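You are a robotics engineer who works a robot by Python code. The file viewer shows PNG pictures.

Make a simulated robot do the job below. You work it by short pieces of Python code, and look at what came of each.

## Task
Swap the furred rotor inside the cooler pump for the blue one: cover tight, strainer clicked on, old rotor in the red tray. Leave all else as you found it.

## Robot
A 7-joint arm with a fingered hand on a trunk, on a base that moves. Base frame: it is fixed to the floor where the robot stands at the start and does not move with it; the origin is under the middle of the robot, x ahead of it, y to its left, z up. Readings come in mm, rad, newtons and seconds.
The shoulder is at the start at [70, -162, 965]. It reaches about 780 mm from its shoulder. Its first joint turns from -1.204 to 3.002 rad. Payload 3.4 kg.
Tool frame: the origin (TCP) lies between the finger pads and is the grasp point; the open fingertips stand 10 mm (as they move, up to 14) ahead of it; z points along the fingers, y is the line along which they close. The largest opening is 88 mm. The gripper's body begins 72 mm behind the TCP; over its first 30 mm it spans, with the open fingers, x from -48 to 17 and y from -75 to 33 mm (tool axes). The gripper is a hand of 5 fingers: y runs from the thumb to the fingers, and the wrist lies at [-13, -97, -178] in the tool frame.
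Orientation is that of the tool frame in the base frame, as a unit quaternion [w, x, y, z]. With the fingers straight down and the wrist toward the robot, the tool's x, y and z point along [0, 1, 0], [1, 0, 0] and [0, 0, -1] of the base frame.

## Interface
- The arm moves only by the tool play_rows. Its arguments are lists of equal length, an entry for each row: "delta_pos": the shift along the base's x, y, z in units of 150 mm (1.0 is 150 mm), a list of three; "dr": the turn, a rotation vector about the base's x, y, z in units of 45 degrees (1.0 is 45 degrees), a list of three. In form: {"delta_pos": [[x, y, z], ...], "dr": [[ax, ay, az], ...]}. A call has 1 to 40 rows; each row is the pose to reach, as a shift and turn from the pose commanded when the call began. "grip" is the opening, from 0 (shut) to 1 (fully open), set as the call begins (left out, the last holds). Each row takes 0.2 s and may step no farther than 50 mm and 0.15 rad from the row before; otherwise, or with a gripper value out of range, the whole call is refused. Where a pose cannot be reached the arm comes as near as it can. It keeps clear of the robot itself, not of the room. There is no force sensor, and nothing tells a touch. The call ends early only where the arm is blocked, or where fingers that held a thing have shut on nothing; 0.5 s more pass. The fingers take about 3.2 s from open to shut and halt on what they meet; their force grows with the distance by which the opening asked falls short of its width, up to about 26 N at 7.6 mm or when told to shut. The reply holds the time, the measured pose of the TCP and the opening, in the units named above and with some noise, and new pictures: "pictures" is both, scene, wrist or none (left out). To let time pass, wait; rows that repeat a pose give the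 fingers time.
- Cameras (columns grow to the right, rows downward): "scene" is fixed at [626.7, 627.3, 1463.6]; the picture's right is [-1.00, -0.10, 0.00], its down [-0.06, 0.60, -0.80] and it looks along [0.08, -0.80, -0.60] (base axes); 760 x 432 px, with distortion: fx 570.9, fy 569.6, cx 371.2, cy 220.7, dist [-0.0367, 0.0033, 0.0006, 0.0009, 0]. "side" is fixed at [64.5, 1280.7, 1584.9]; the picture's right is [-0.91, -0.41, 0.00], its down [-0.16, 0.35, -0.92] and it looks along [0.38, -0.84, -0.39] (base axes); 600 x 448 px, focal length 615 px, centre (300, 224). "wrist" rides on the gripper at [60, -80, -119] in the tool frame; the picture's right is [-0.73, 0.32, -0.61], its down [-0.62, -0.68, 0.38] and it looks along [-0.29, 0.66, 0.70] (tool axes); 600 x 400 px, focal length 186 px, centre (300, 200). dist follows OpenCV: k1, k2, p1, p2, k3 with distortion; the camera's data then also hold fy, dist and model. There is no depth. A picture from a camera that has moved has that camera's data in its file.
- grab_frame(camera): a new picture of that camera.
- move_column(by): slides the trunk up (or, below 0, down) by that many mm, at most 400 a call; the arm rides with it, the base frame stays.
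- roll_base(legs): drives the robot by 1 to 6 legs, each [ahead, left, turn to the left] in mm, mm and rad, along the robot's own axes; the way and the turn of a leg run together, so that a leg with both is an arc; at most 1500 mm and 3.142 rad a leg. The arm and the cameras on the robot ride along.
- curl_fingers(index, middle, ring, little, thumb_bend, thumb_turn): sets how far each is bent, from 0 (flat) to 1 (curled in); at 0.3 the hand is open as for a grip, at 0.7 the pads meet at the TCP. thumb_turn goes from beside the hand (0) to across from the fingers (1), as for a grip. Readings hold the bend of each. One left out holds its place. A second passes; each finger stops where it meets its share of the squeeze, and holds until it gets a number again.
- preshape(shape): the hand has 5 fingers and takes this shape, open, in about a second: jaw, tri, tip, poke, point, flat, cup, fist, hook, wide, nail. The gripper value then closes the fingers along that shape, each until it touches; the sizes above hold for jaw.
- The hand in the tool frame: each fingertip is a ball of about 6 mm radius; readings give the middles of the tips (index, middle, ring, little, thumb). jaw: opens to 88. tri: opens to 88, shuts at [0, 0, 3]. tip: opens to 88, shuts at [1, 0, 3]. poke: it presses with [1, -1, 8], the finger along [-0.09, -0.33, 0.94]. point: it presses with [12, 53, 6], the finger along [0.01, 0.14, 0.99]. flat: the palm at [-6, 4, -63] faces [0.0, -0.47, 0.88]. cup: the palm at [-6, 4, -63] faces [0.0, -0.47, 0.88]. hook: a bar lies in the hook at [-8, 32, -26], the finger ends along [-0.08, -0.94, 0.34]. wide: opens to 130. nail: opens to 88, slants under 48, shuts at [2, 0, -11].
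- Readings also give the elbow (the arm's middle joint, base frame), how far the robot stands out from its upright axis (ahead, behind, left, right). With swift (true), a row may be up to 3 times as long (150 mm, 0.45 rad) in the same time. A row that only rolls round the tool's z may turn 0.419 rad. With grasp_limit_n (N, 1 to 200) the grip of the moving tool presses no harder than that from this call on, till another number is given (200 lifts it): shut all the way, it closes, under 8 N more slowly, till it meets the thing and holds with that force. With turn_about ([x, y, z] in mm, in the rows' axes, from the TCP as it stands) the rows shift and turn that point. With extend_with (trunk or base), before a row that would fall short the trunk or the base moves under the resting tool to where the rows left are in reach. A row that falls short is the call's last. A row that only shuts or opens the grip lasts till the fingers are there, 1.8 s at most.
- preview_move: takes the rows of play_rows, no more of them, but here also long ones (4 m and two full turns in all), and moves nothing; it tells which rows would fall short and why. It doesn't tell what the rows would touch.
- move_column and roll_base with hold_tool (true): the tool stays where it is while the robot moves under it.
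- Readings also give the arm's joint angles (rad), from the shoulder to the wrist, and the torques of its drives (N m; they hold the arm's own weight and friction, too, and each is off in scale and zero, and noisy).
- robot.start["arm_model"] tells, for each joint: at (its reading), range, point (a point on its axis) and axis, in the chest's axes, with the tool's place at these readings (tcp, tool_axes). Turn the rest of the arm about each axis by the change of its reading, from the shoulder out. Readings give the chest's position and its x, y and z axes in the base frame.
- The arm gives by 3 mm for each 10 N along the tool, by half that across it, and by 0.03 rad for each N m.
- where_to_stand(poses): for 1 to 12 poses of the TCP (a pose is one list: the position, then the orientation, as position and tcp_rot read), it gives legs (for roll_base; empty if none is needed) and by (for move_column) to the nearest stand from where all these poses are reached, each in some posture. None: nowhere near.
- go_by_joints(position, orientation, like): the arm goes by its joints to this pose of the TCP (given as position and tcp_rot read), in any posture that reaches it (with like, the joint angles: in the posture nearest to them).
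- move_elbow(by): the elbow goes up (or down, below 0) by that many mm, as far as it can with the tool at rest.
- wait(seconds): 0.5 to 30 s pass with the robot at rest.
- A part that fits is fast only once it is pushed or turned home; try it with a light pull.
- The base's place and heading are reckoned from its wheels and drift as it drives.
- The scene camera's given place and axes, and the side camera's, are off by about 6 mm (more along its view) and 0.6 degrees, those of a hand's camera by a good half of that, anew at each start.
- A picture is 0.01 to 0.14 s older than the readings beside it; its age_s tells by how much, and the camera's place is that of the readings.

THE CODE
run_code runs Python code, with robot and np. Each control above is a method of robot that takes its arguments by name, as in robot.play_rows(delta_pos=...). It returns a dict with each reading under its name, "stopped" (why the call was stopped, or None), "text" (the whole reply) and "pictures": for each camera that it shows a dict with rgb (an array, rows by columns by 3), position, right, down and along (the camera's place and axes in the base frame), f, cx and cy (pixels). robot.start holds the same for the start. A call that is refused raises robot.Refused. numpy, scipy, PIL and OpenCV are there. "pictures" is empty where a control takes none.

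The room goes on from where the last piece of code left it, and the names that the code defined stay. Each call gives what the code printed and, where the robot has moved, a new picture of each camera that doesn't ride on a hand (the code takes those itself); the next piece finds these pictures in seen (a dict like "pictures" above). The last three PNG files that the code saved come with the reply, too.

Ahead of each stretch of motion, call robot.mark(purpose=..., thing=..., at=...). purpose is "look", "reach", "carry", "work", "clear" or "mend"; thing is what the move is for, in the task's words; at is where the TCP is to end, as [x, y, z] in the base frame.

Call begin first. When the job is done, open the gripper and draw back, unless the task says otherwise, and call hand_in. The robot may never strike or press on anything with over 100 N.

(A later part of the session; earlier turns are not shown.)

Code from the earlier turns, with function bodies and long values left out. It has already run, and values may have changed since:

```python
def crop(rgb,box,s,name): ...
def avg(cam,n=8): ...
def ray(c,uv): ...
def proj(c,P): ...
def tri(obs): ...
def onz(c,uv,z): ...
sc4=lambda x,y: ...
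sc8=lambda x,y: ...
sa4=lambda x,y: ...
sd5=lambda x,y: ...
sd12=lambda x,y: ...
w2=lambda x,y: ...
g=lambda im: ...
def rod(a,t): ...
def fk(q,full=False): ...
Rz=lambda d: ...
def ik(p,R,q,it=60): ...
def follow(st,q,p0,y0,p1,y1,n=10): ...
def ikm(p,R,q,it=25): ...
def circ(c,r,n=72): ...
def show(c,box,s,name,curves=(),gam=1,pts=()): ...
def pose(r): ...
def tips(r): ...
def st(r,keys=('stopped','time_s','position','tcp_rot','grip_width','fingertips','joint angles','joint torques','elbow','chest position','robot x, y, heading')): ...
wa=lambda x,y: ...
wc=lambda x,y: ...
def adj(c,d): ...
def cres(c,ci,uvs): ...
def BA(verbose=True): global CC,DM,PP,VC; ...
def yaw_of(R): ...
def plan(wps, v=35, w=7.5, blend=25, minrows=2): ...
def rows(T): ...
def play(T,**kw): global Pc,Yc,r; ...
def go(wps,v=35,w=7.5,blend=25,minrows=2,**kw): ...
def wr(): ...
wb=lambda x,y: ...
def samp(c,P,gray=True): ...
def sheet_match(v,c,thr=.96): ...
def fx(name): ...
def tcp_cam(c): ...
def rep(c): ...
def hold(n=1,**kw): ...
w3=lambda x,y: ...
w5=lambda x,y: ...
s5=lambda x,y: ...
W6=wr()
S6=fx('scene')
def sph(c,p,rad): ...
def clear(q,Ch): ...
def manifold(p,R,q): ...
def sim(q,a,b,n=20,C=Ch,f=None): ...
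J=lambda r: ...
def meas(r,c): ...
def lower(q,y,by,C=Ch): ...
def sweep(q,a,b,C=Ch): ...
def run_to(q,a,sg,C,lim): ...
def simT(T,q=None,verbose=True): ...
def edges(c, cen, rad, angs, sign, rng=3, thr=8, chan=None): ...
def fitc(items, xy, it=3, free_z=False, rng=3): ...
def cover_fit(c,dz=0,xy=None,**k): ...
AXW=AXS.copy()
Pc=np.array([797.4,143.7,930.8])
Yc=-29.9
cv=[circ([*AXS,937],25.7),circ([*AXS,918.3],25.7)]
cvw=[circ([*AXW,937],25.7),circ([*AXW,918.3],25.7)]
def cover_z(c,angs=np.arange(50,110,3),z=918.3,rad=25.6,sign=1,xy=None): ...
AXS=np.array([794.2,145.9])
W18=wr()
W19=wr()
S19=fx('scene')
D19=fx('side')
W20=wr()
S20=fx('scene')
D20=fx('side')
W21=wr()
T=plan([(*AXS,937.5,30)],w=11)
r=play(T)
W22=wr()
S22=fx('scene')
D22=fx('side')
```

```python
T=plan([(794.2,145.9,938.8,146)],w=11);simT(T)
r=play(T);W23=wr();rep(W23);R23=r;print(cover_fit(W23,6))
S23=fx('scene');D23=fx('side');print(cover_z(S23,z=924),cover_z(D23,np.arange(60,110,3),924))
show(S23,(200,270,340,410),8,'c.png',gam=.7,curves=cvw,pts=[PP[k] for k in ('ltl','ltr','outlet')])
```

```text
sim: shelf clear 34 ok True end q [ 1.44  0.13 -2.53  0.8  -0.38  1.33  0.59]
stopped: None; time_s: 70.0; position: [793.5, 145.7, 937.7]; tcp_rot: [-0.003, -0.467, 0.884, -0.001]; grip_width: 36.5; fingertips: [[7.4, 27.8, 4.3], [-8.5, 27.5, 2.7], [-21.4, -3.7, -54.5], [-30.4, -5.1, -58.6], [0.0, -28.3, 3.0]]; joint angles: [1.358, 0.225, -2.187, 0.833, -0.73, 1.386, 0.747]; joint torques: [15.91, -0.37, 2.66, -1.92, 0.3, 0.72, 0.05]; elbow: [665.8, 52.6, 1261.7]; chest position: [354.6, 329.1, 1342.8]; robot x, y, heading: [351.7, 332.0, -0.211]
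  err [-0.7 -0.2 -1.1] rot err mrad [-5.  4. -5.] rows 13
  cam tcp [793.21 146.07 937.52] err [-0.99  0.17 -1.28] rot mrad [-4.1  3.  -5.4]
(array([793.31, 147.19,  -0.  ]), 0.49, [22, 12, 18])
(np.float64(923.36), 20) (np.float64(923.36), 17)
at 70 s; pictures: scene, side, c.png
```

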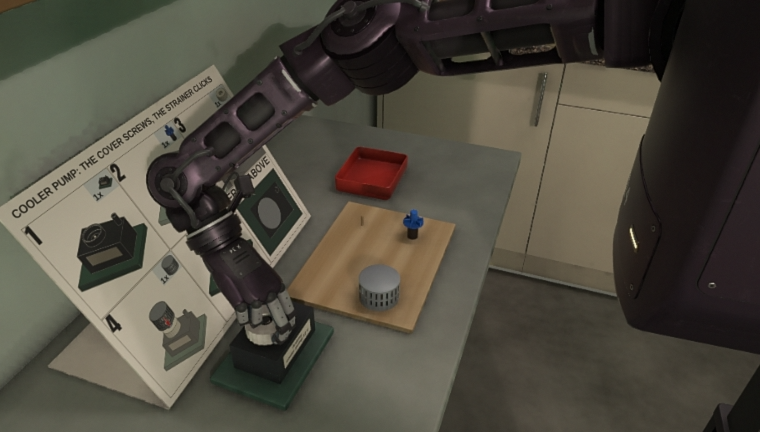

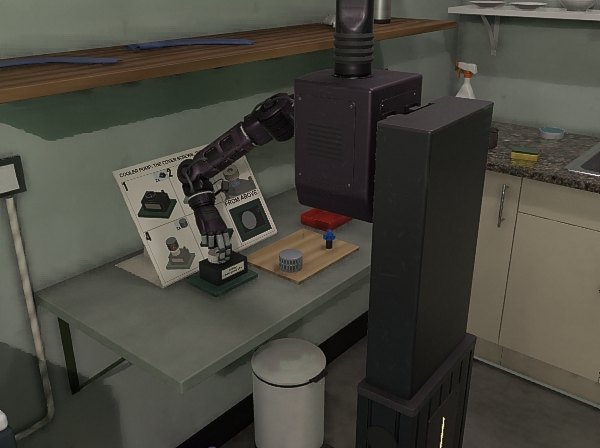

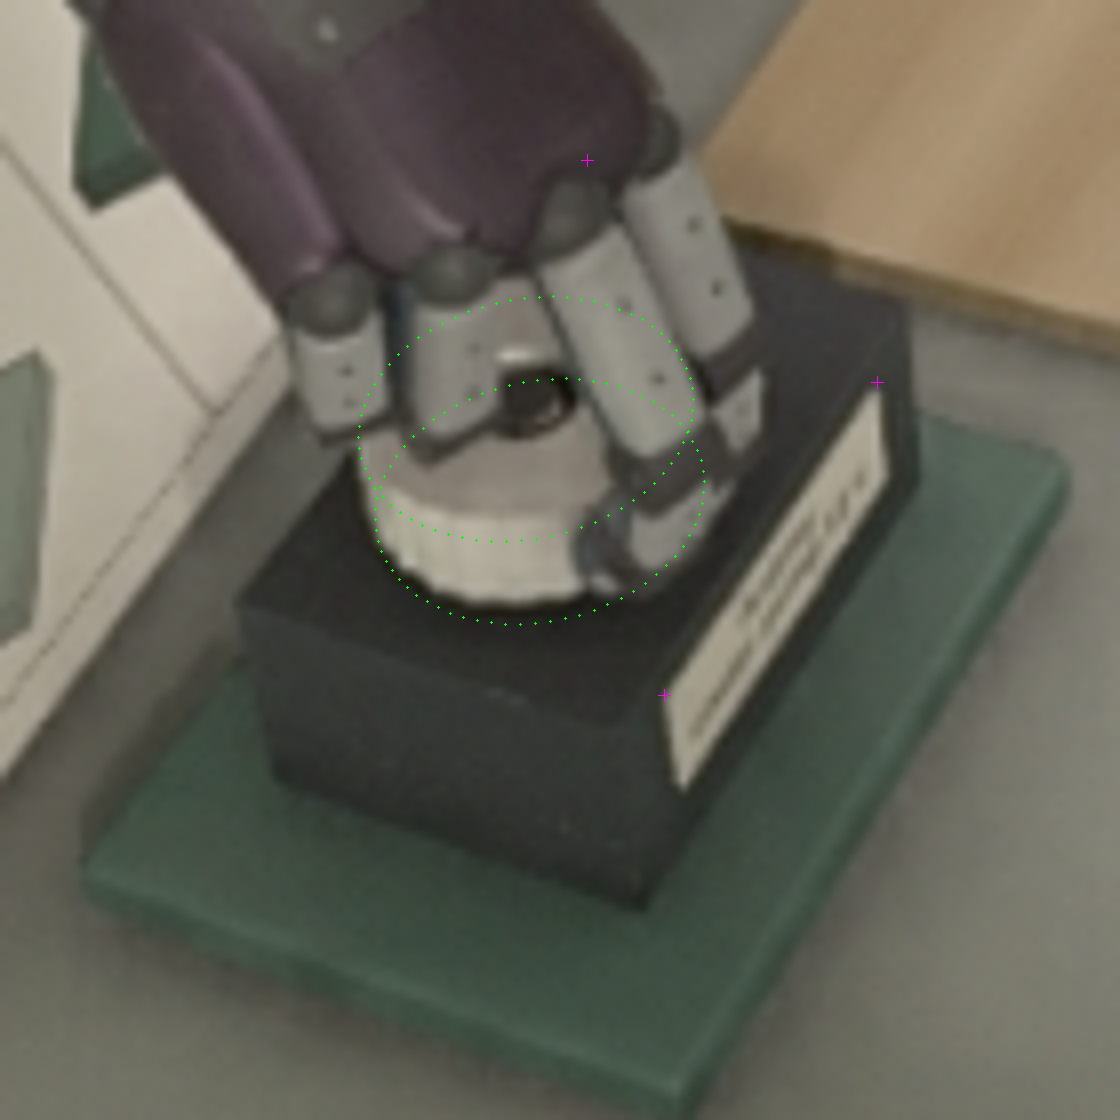

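```python
r=play([(*AXS,937,146)],grip=0.70)
if r['grip_width']<55: r=hold(grip=0.70)
r=go([(794.8,145.6,936.2,-28)],w=15)
r=hold(grip=0);W24=wr();rep(W24);R24=r;print(cover_fit(W24,5.75),cover_z(fx('scene'),z=923))
T=plan([(794.6,145.9,939.2,35)],w=11);simT(T)
r=play(T);W25=wr();rep(W25);R25=r;print(cover_fit(W25,7))
S25=fx('scene');D25=fx('side');print(cover_z(S25,np.arange(70,140,3),z=925),cover_z(D25,np.arange(70,120,3),925))
show(adj(W25,DM),(180,130,380,330),6,'b.png',gam=.7,curves=cv)
show(S25,(200,270,340,410),8,'c.png',gam=.7,curves=cvw,pts=[PP[k] for k in ('ltl','ltr','outlet')])
```

```text
stopped: None; time_s: 70.6; position: [793.5, 145.3, 937.4]; tcp_rot: [-0.003, -0.466, 0.885, -0.001]; grip_width: 49.4; fingertips: [[6.5, 31.4, 3.4], [-8.8, 29.3, 3.8], [-21.4, -3.7, -54.5], [-30.4, -5.1, -58.6], [-1.4, -31.4, 2.9]]; joint angles: [1.354, 0.223, -2.187, 0.826, -0.73, 1.388, 0.745]; joint torques: [13.65, -0.65, 2.02, -1.35, 0.25, 0.47, 0.02]; elbow: [665.5, 52.2, 1264.4]; chest position: [352.4, 330.3, 1342.8]; robot x, y, heading: [351.7, 332.1, -0.211]
  err [-0.7 -0.6  0.4] rot err mrad [-5.  4. -8.] rows 1
stopped: None; time_s: 71.3; position: [792.9, 145.4, 937.3]; tcp_rot: [-0.003, -0.466, 0.885, -0.001]; grip_width: 63.8; fingertips: [[7.5, 37.1, 4.7], [-7.1, 37.4, 3.8], [-20.9, -4.8, -48.2], [-30.8, -7.4, -53.9], [-0.4, -38.0, 3.3]]; joint angles: [1.354, 0.223, -2.187, 0.826, -0.73, 1.388, 0.745]; joint torques: [13.57, -0.87, 2.37, -1.28, 0.29, 0.37, 0.11]; elbow: [665.5, 52.2, 1264.4]; chest position: [352.6, 330.0, 1342.7]; robot x, y, heading: [351.7, 332.0, -0.211]
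  err [-1.3 -0.5  0.3] rot err mrad [-5.  4. -8.] rows 1
stopped: None; time_s: 74.7; position: [794.5, 144.9, 937.8]; tcp_rot: [-0.003, 0.859, 0.512, 0.001]; grip_width: 63.4; fingertips: [[7.5, 37.1, 4.7], [-7.1, 37.4, 3.8], [-20.5, -6.2, -46.3], [-31.0, -7.1, -52.3], [-0.4, -38.0, 3.3]]; joint angles: [1.325, 0.513, -2.105, 1.861, 0.468, -1.283, 2.093]; joint torques: [11.32, 0.14, 3.53, 0.94, -0.48, -0.14, 0.07]; elbow: [623.7, -23.3, 1261.0]; chest position: [352.2, 330.1, 1342.3]; robot x, y, heading: [351.7, 332.1, -0.211]
  err [-0.3 -0.7  1.6] rot err mrad [ 6.  1. -7.] rows 14
stopped: None; time_s: 76.4; position: [793.3, 146.4, 936.9]; tcp_rot: [-0.003, 0.858, 0.513, 0.001]; grip_width: 39.3; fingertips: [[7.2, 27.0, 2.7], [-7.7, 27.6, 3.0], [-20.9, -6.5, -50.2], [-29.8, -7.5, -55.1], [-0.1, -29.5, 3.5]]; joint angles: [1.323, 0.513, -2.107, 1.862, 0.464, -1.283, 2.093]; joint torques: [11.58, 0.39, 3.68, 0.85, -0.31, -0.09, -0.01]; elbow: [624.0, -26.2, 1257.9]; chest position: [352.3, 329.9, 1342.3]; robot x, y, heading: [351.7, 332.1, -0.211]
  err [-1.5  0.8  0.7] rot err mrad [ 6.  1. -4.] rows 1
  cam tcp [793.94 145.99 936.52] err [-0.86  0.39  0.32] rot mrad [ 6.9  1.4 -4.9]
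(array([794.75, 145.97,  -0.  ]), 0.53, [24, 19, 18]) (np.float64(923.3), 20)
sim: shelf clear 50 ok True end q [ 1.55  0.6  -2.43  1.74  0.23 -0.27  1.45]
stopped: None; time_s: 78.4; position: [794.0, 146.2, 940.0]; tcp_rot: [-0.001, 0.462, 0.887, 0.001]; grip_width: 37.8; fingertips: [[8.8, 28.6, 2.8], [-7.7, 27.6, 3.0], [-20.9, -5.1, -53.9], [-30.6, -5.9, -58.1], [-0.7, -29.4, 3.3]]; joint angles: [1.497, 0.651, -2.323, 1.756, 0.419, -0.318, 1.201]; joint torques: [11.87, -0.64, 3.39, 0.16, -0.05, 0.28, 0.05]; elbow: [606.8, -59.8, 1304.2]; chest position: [352.9, 329.7, 1341.7]; robot x, y, heading: [351.7, 332.1, -0.211]
  err [-0.6  0.3  0.8] rot err mrad [ 3.  1. -0.] rows 8
  cam tcp [792.37 145.38 940.02] err [-2.23 -0.52  0.82] rot mrad [ 3.2  3.7 -0.9]
(array([794.36, 146.31,   0.  ]), 0.45, [24, 17, 18])
(np.float64(926.36), 24) (np.float64(926.54), 17)
at 78 s; pictures: scene, side, b.png, c.png
```

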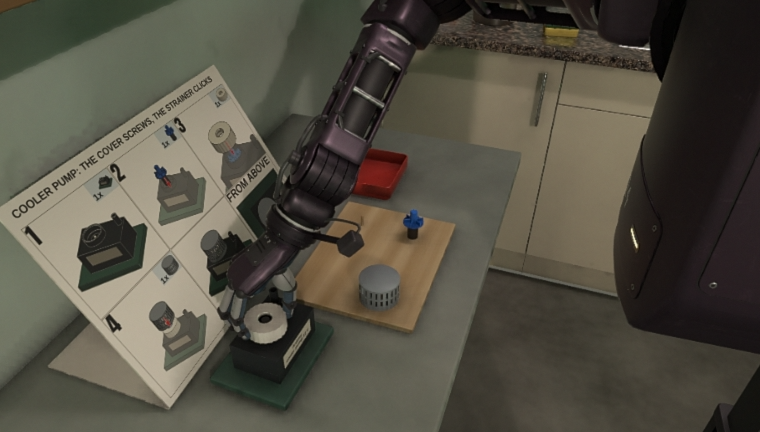

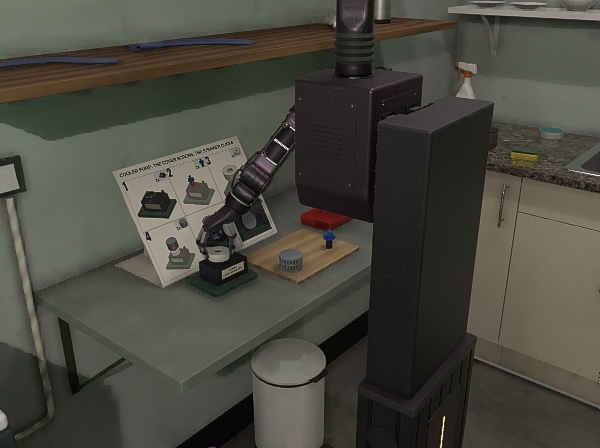

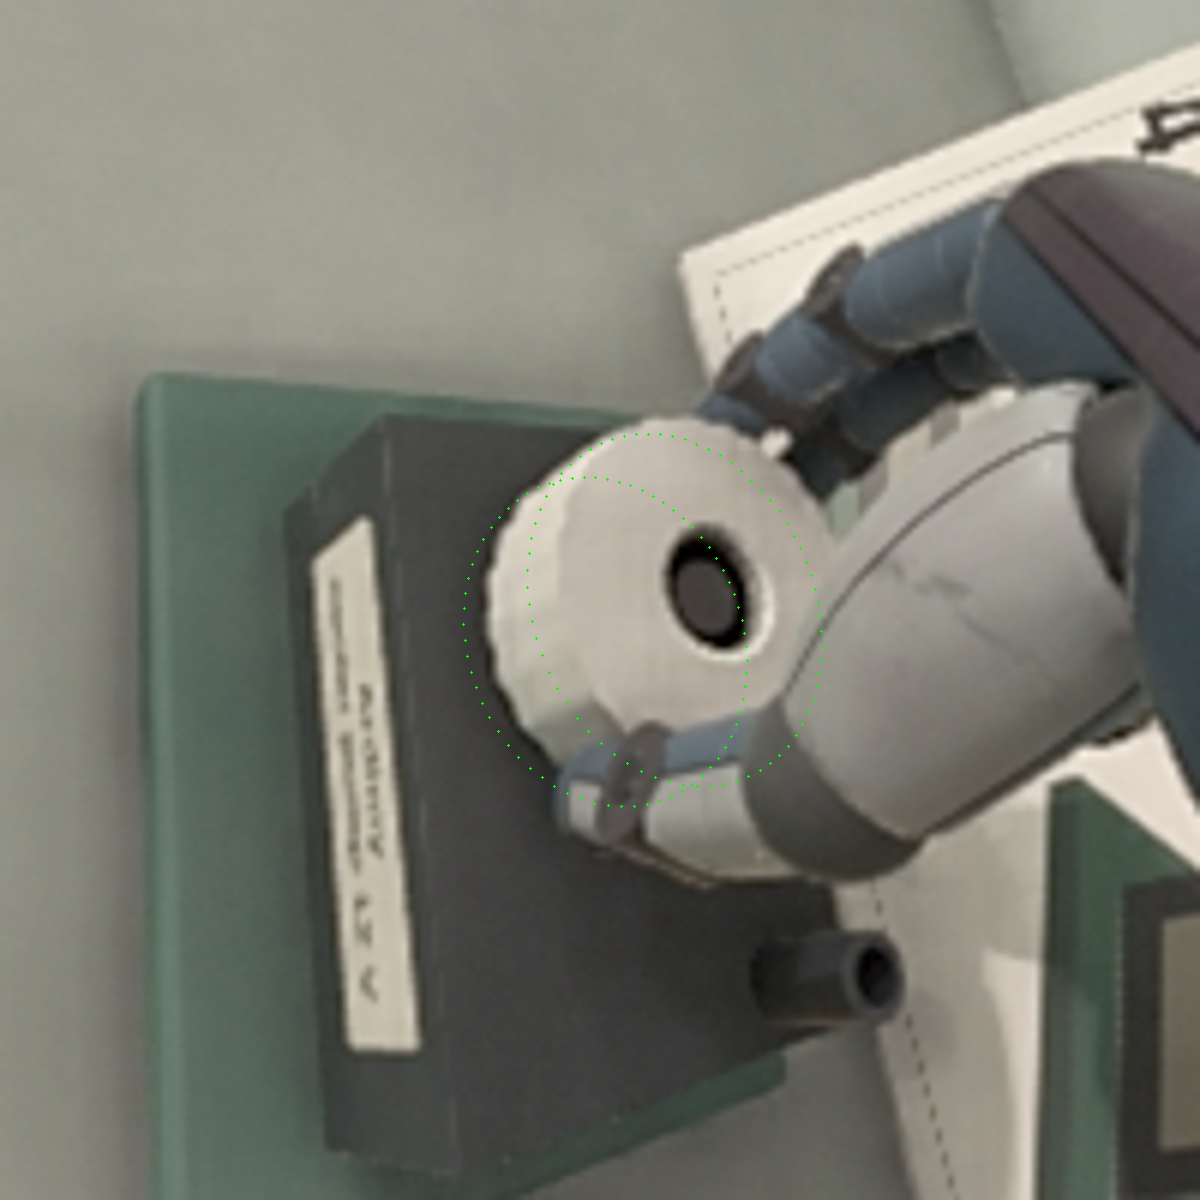

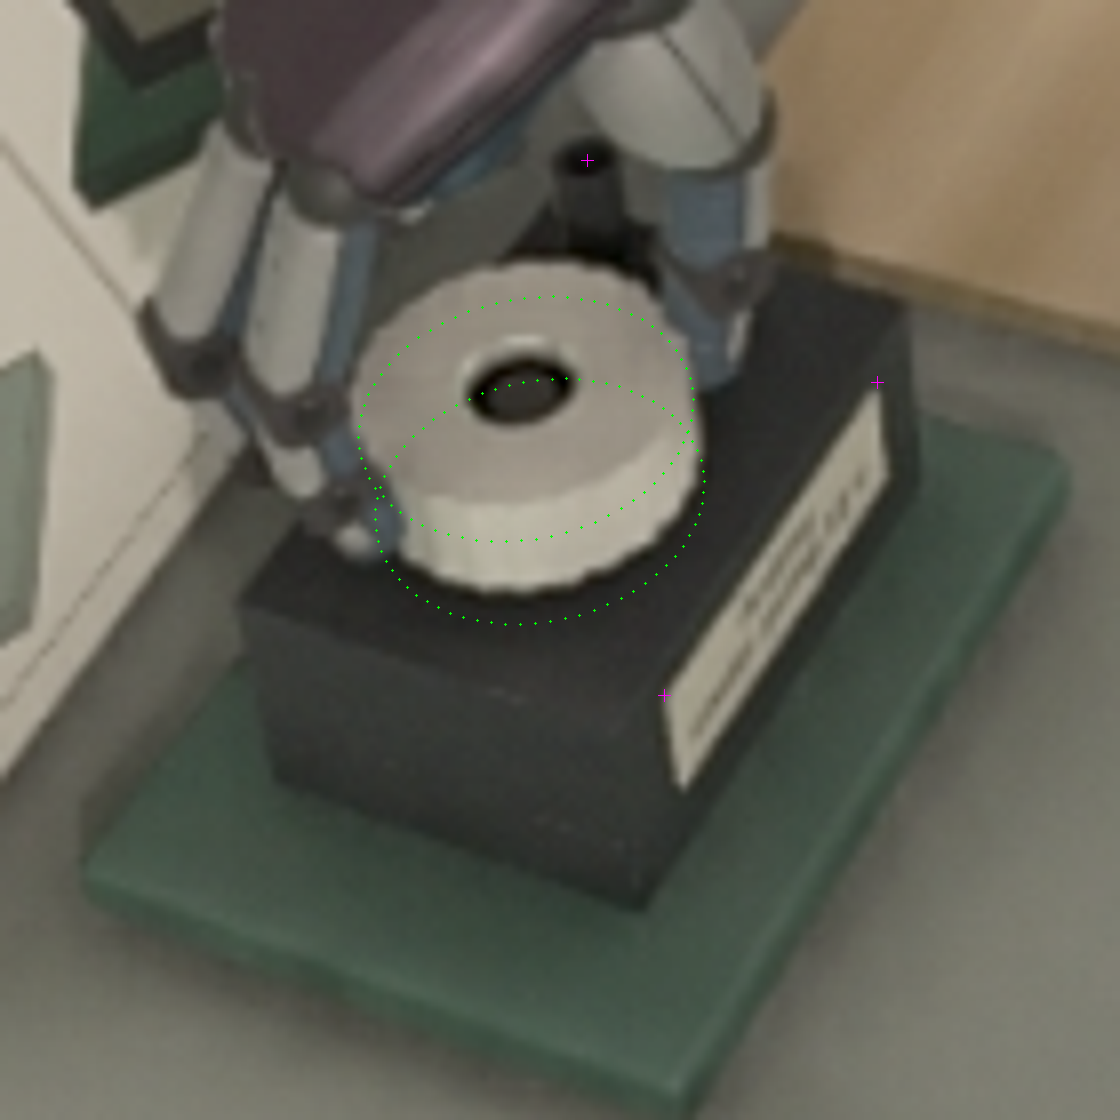

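```python
robot.mark(purpose='carry',thing='cover',at=[748,-25,881])
T=np.r_[[(794.6,145.9,z,35) for z in (942,948,956)]]
P_,Y_=Pc.copy(),Yc;Pc=T[-1,:3].copy()
T=np.r_[T,plan([(794.6,145.9,974,35),(762,55,970,20),(748,-25,930,8),(748,-25,888,8)],v=28,blend=20),[(748,-25,883.5,8),(748,-25,881,8)]]
Pc,Yc=P_,Y_;simT(T);print(T.round())
r=play(T);W26=wr();rep(W26);R26=r
S26=fx('scene');D26=fx('side')
cb=[circ([748,-25,869],25.6),circ([748,-25,887.7],25.6)]
show(adj(W26,DM),(100,50,450,400),4,'a.png',gam=.7,curves=cb)
show(S26,(220,190,440,370),6,'b.png',gam=.7,curves=cb)
show(S26,(235,300,300,360),16,'c.png',gam=.6,curves=[circ([*AXW,941],6),circ([*AXW,918.3],21)])
```

```text
sim: shelf clear 50 ok True end q [ 1.18  1.01 -2.1   1.57  0.16 -0.27  1.42]
[[795. 146. 942.  35.]
 [795. 146. 948.  35.]
 [795. 146. 956.  35.]
 [795. 146. 966.  35.]
 [789. 131. 973.  33.]
 [781. 107. 972.  29.]
 [772.  83. 971.  25.]
 [764.  58. 969.  21.]
 [758.  35. 960.  17.]
 [755.  12. 949.  14.]
 [751. -10. 937.  10.]
 [748. -24. 917.   8.]
 [748. -25. 898.   8.]
 [748. -25. 888.   8.]
 [748. -25. 884.   8.]
 [748. -25. 881.   8.]]
stopped: None; time_s: 81.8; position: [748.0, -23.9, 882.2]; tcp_rot: [-0.001, 0.656, 0.755, 0.002]; grip_width: 37.8; fingertips: [[6.2, 28.0, 2.7], [-7.7, 27.6, 3.0], [-20.9, -5.1, -53.9], [-30.6, -5.9, -58.1], [-0.7, -29.4, 3.3]]; joint angles: [1.108, 1.035, -1.981, 1.597, 0.291, -0.304, 1.241]; joint torques: [8.34, 2.59, 2.77, 0.54, -0.03, 0.16, 0.05]; elbow: [486.2, -118.2, 1248.5]; chest position: [351.8, 328.3, 1342.1]; robot x, y, heading: [351.7, 332.1, -0.211]
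  err [0.  1.1 1.2] rot err mrad [ 4. -1.  0.] rows 16
  cam tcp [748.18 -25.46 881.59] err [ 0.18 -0.46  0.59] rot mrad [ 5.7  1.6 -2.3]
at 82 s; pictures: scene, side, a.png, b.png, c.png
```

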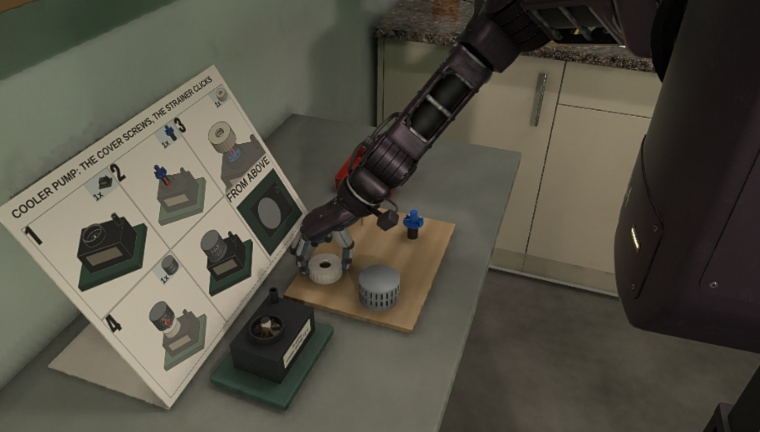

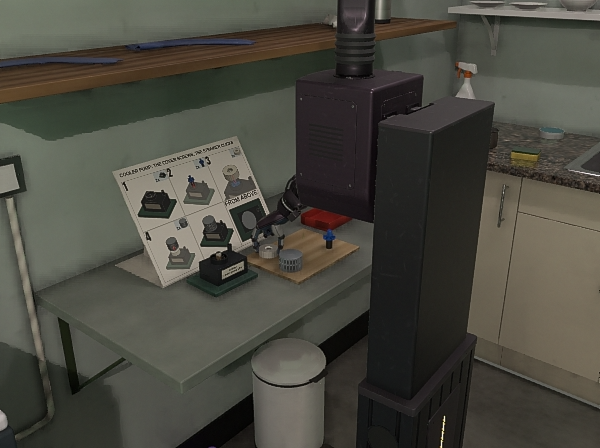

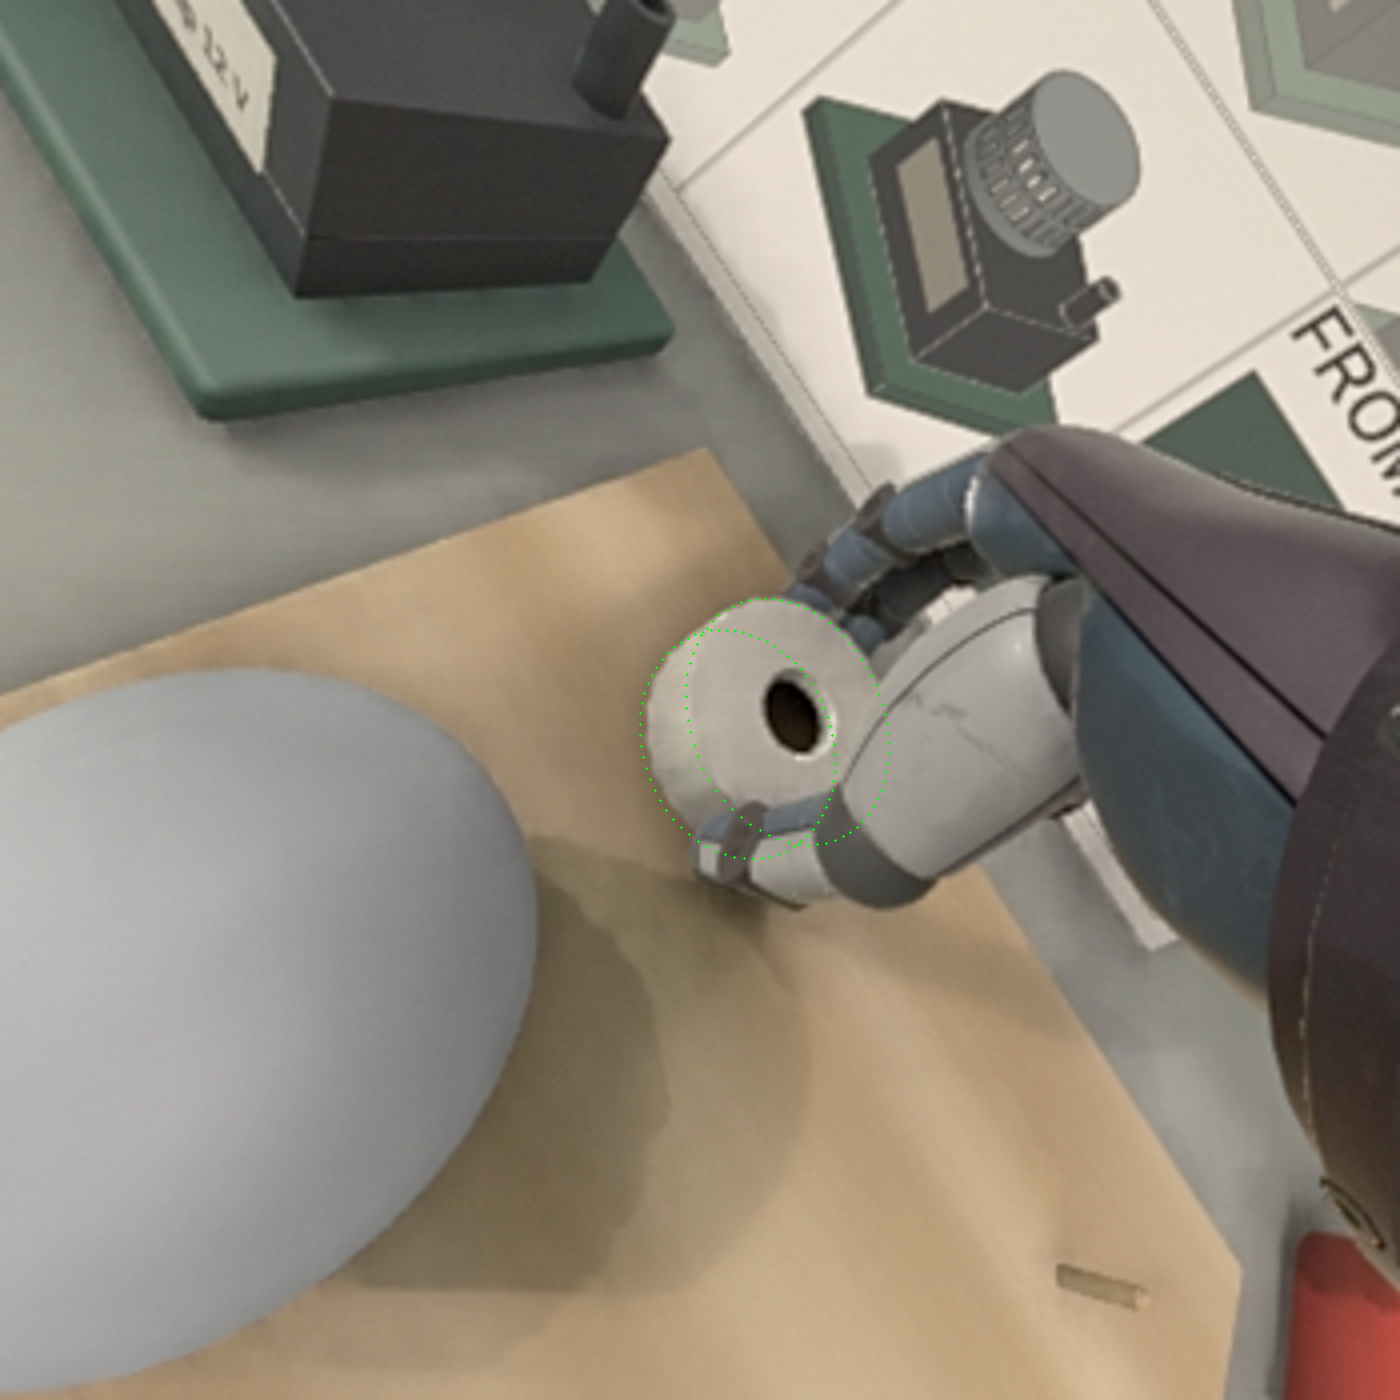

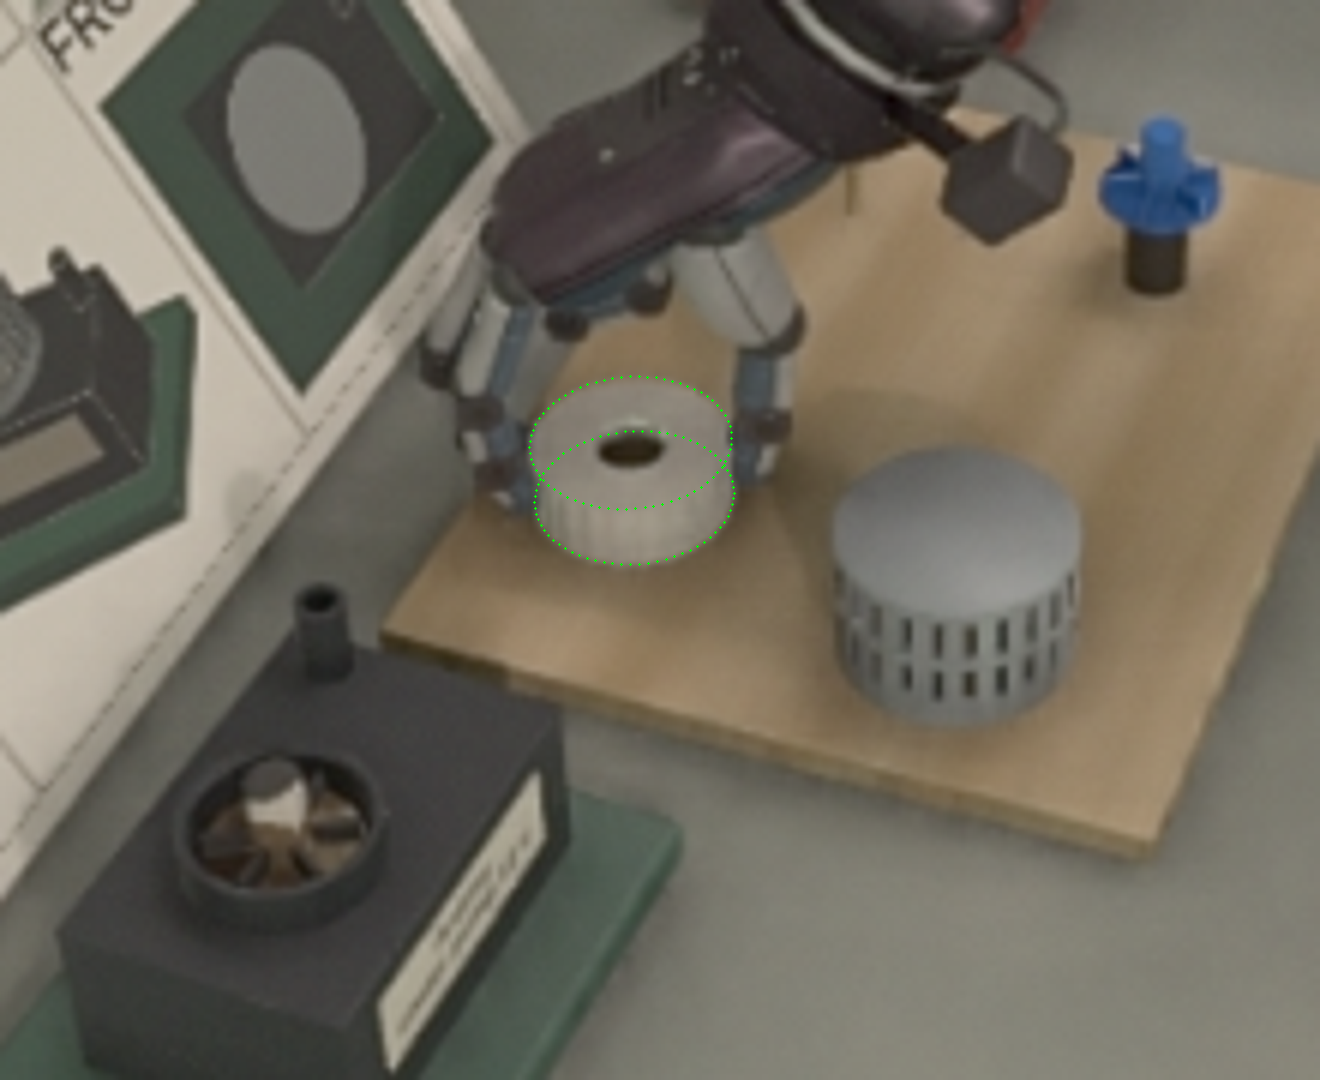

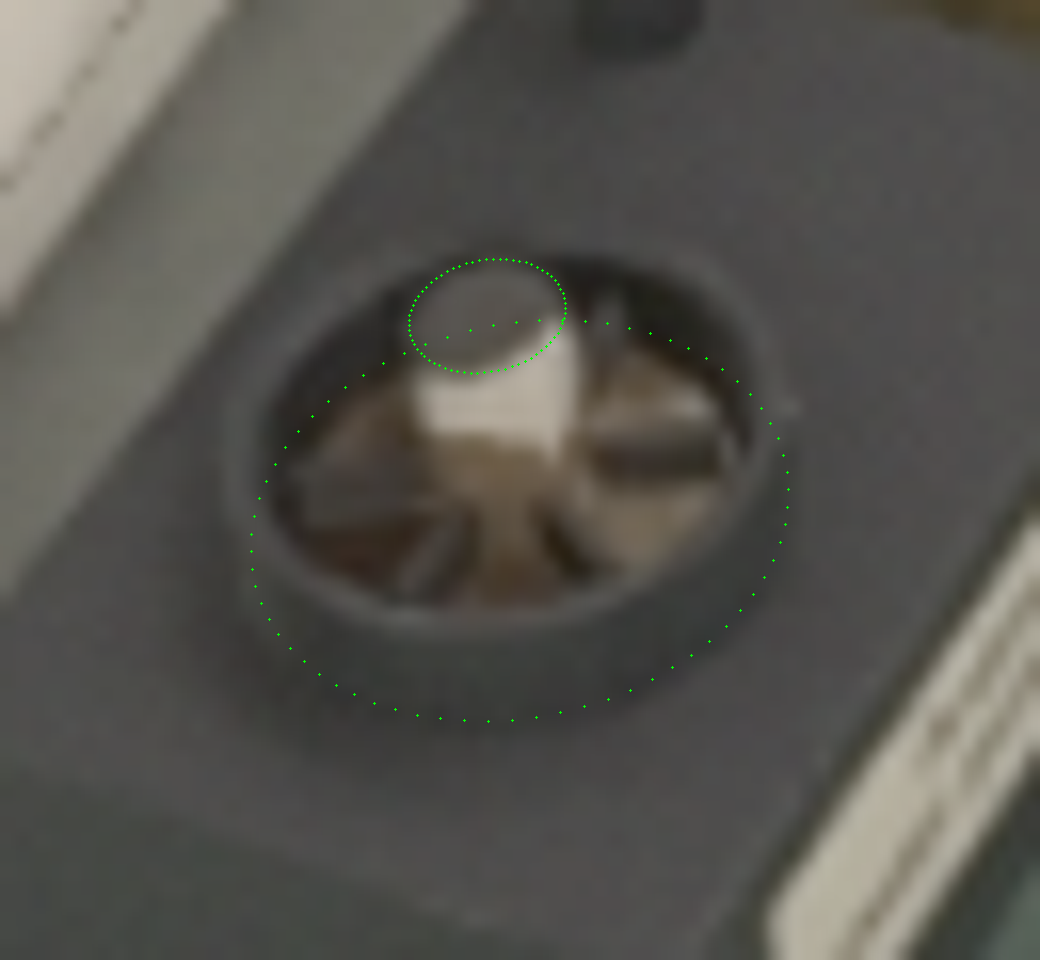

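```python
BR=np.array([617.3,-126.5])
def rotor_curves(xy,z0,prof=None):
    return [circ([*xy,z0+h],rr,40) for h,rr in (prof or PROF)]
PROF=[(0,8.5),(27,16),(36,16),(51,5.8)]
show(S26,(395,200,435,245),22,'a.png',gam=.6,curves=rotor_curves(BR,869))
show(D26,(312,222,346,256),26,'b.png',gam=.6,curves=rotor_curves(BR,869))
show(adj(W6,DM),(345,355,445,400),14,'c.png',gam=.7,curves=rotor_curves(BR,869))
```

```text
at 82 s; pictures: a.png, b.png, c.png
```

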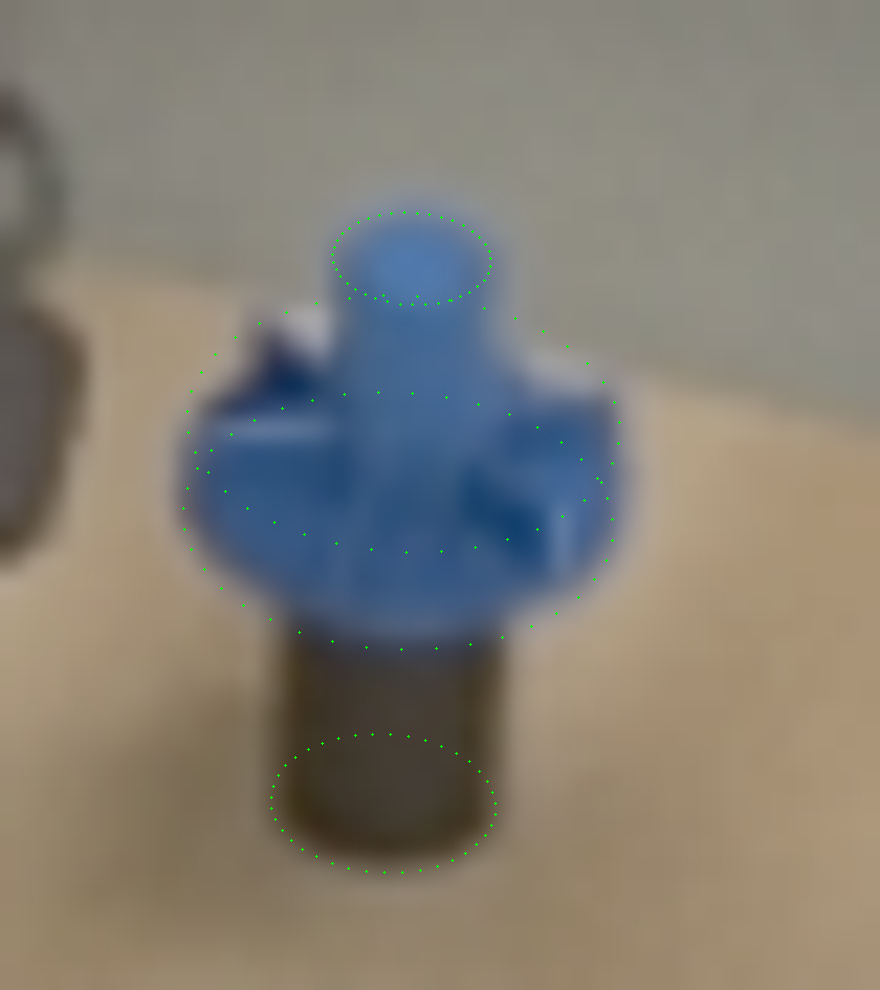

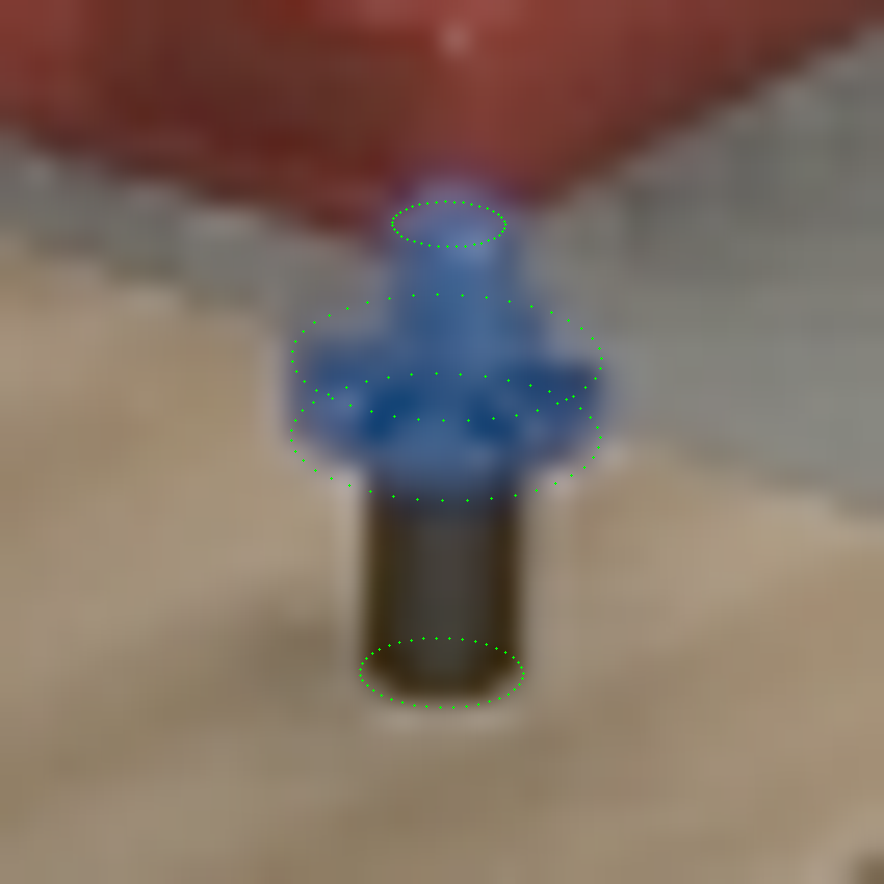

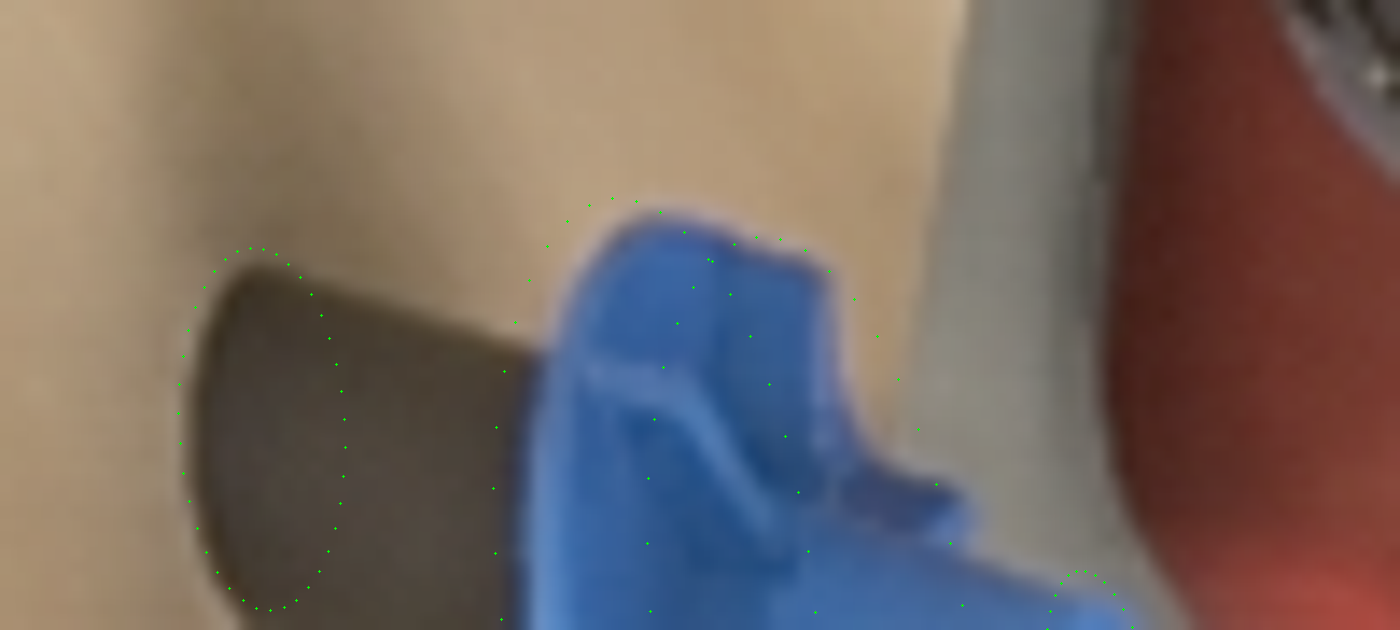

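```python
robot.mark(purpose='clear',thing='cover',at=[748,-25,915])
r=hold(grip=0.72);W27=wr();R27=r
robot.mark(purpose='reach',thing='furred rotor',at=[794.4,146,938])
T=plan([(748,-25,935,8),(768,60,972,12),(794.4,146,965,15)],v=32,blend=30);simT(T)
r=play(T);W28=wr();rep(W28);R28=r
r=go([(794.4,146,938,15)],v=9,grip=0.32);W29=wr();rep(W29);R29=r
PROF=[(0,8),(28,16),(37,16),(51.5,6)]
def neck(xy): return [circ([*xy,941],6,30),circ([*xy,928.5],21.3),circ([*xy,928.5],18.5)]
show(adj(W28,DM),(230,180,350,300),9,'a.png',gam=.6,curves=neck(AXS))
show(adj(W29,DM),(240,170,360,290),9,'b.png',gam=.6,curves=neck(AXS),pts=tips(r))
S29=fx('scene');show(S29,(215,245,365,365),8,'c.png',gam=.6,curves=neck(AXW)+cb,pts=tips(r))
```

```text
stopped: None; time_s: 83.5; position: [748.1, -23.9, 881.7]; tcp_rot: [-0.002, 0.658, 0.753, 0.002]; grip_width: 64.5; fingertips: [[8.1, 38.0, 3.7], [-8.9, 38.2, 2.6], [-21.9, -5.8, -47.3], [-30.0, -6.4, -51.7], [0.8, -39.5, 1.8]]; joint angles: [1.107, 1.035, -1.981, 1.595, 0.29, -0.305, 1.243]; joint torques: [8.65, 3.01, 3.32, 0.52, -0.13, 0.21, 0.09]; elbow: [486.2, -118.2, 1248.5]; chest position: [352.0, 328.3, 1342.0]; robot x, y, heading: [351.7, 332.1, -0.211]
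  err [0.1 1.1 0.7] rot err mrad [ 6.  0. -5.] rows 1
sim: shelf clear 100 ok True end q [ 1.35  0.76 -2.02  1.91  0.46 -0.73  1.27]
stopped: None; time_s: 85.9; position: [793.6, 147.3, 966.5]; tcp_rot: [-0.001, 0.611, 0.791, 0.001]; grip_width: 64.0; fingertips: [[8.1, 38.0, 3.7], [-8.9, 38.2, 2.6], [-21.9, -5.8, -47.3], [-30.0, -6.4, -51.7], [0.8, -39.5, 1.8]]; joint angles: [1.351, 0.752, -2.023, 1.922, 0.456, -0.75, 1.297]; joint torques: [10.16, 0.42, 4.03, 1.24, -0.39, 0.22, 0.11]; elbow: [578.3, -77.2, 1276.9]; chest position: [353.0, 328.7, 1342.1]; robot x, y, heading: [351.7, 332.1, -0.211]
  err [-0.8  1.3  1.5] rot err mrad [ 3.  0. -6.] rows 10
  cam tcp [793.97 144.65 966.31] err [-0.43 -1.35  1.31] rot mrad [ 3.2  1.9 -3.9]
stopped: None; time_s: 87.4; position: [793.3, 146.0, 940.3]; tcp_rot: [0.0, 0.61, 0.793, 0.002]; grip_width: 26.1; fingertips: [[6.6, 19.1, 4.2], [-8.2, 20.2, 3.0], [-21.9, -5.8, -47.3], [-30.0, -6.4, -51.7], [-0.1, -21.1, 2.3]]; joint angles: [1.295, 0.724, -2.037, 1.852, 0.382, -0.71, 1.339]; joint torques: [8.99, 1.13, 3.01, 0.68, -0.14, 0.1, 0.06]; elbow: [574.3, -73.3, 1263.5]; chest position: [352.5, 329.0, 1341.6]; robot x, y, heading: [351.7, 332.1, -0.211]
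  err [-1.1  0.   2.3] rot err mrad [ 3. -2. -2.] rows 5
  cam tcp [793.83 147.03 940.13] err [-0.57  1.03  2.13] rot mrad [ 5.5 -2.5 -2.6]
at 87 s; pictures: scene, side, a.png, b.png, c.png
```

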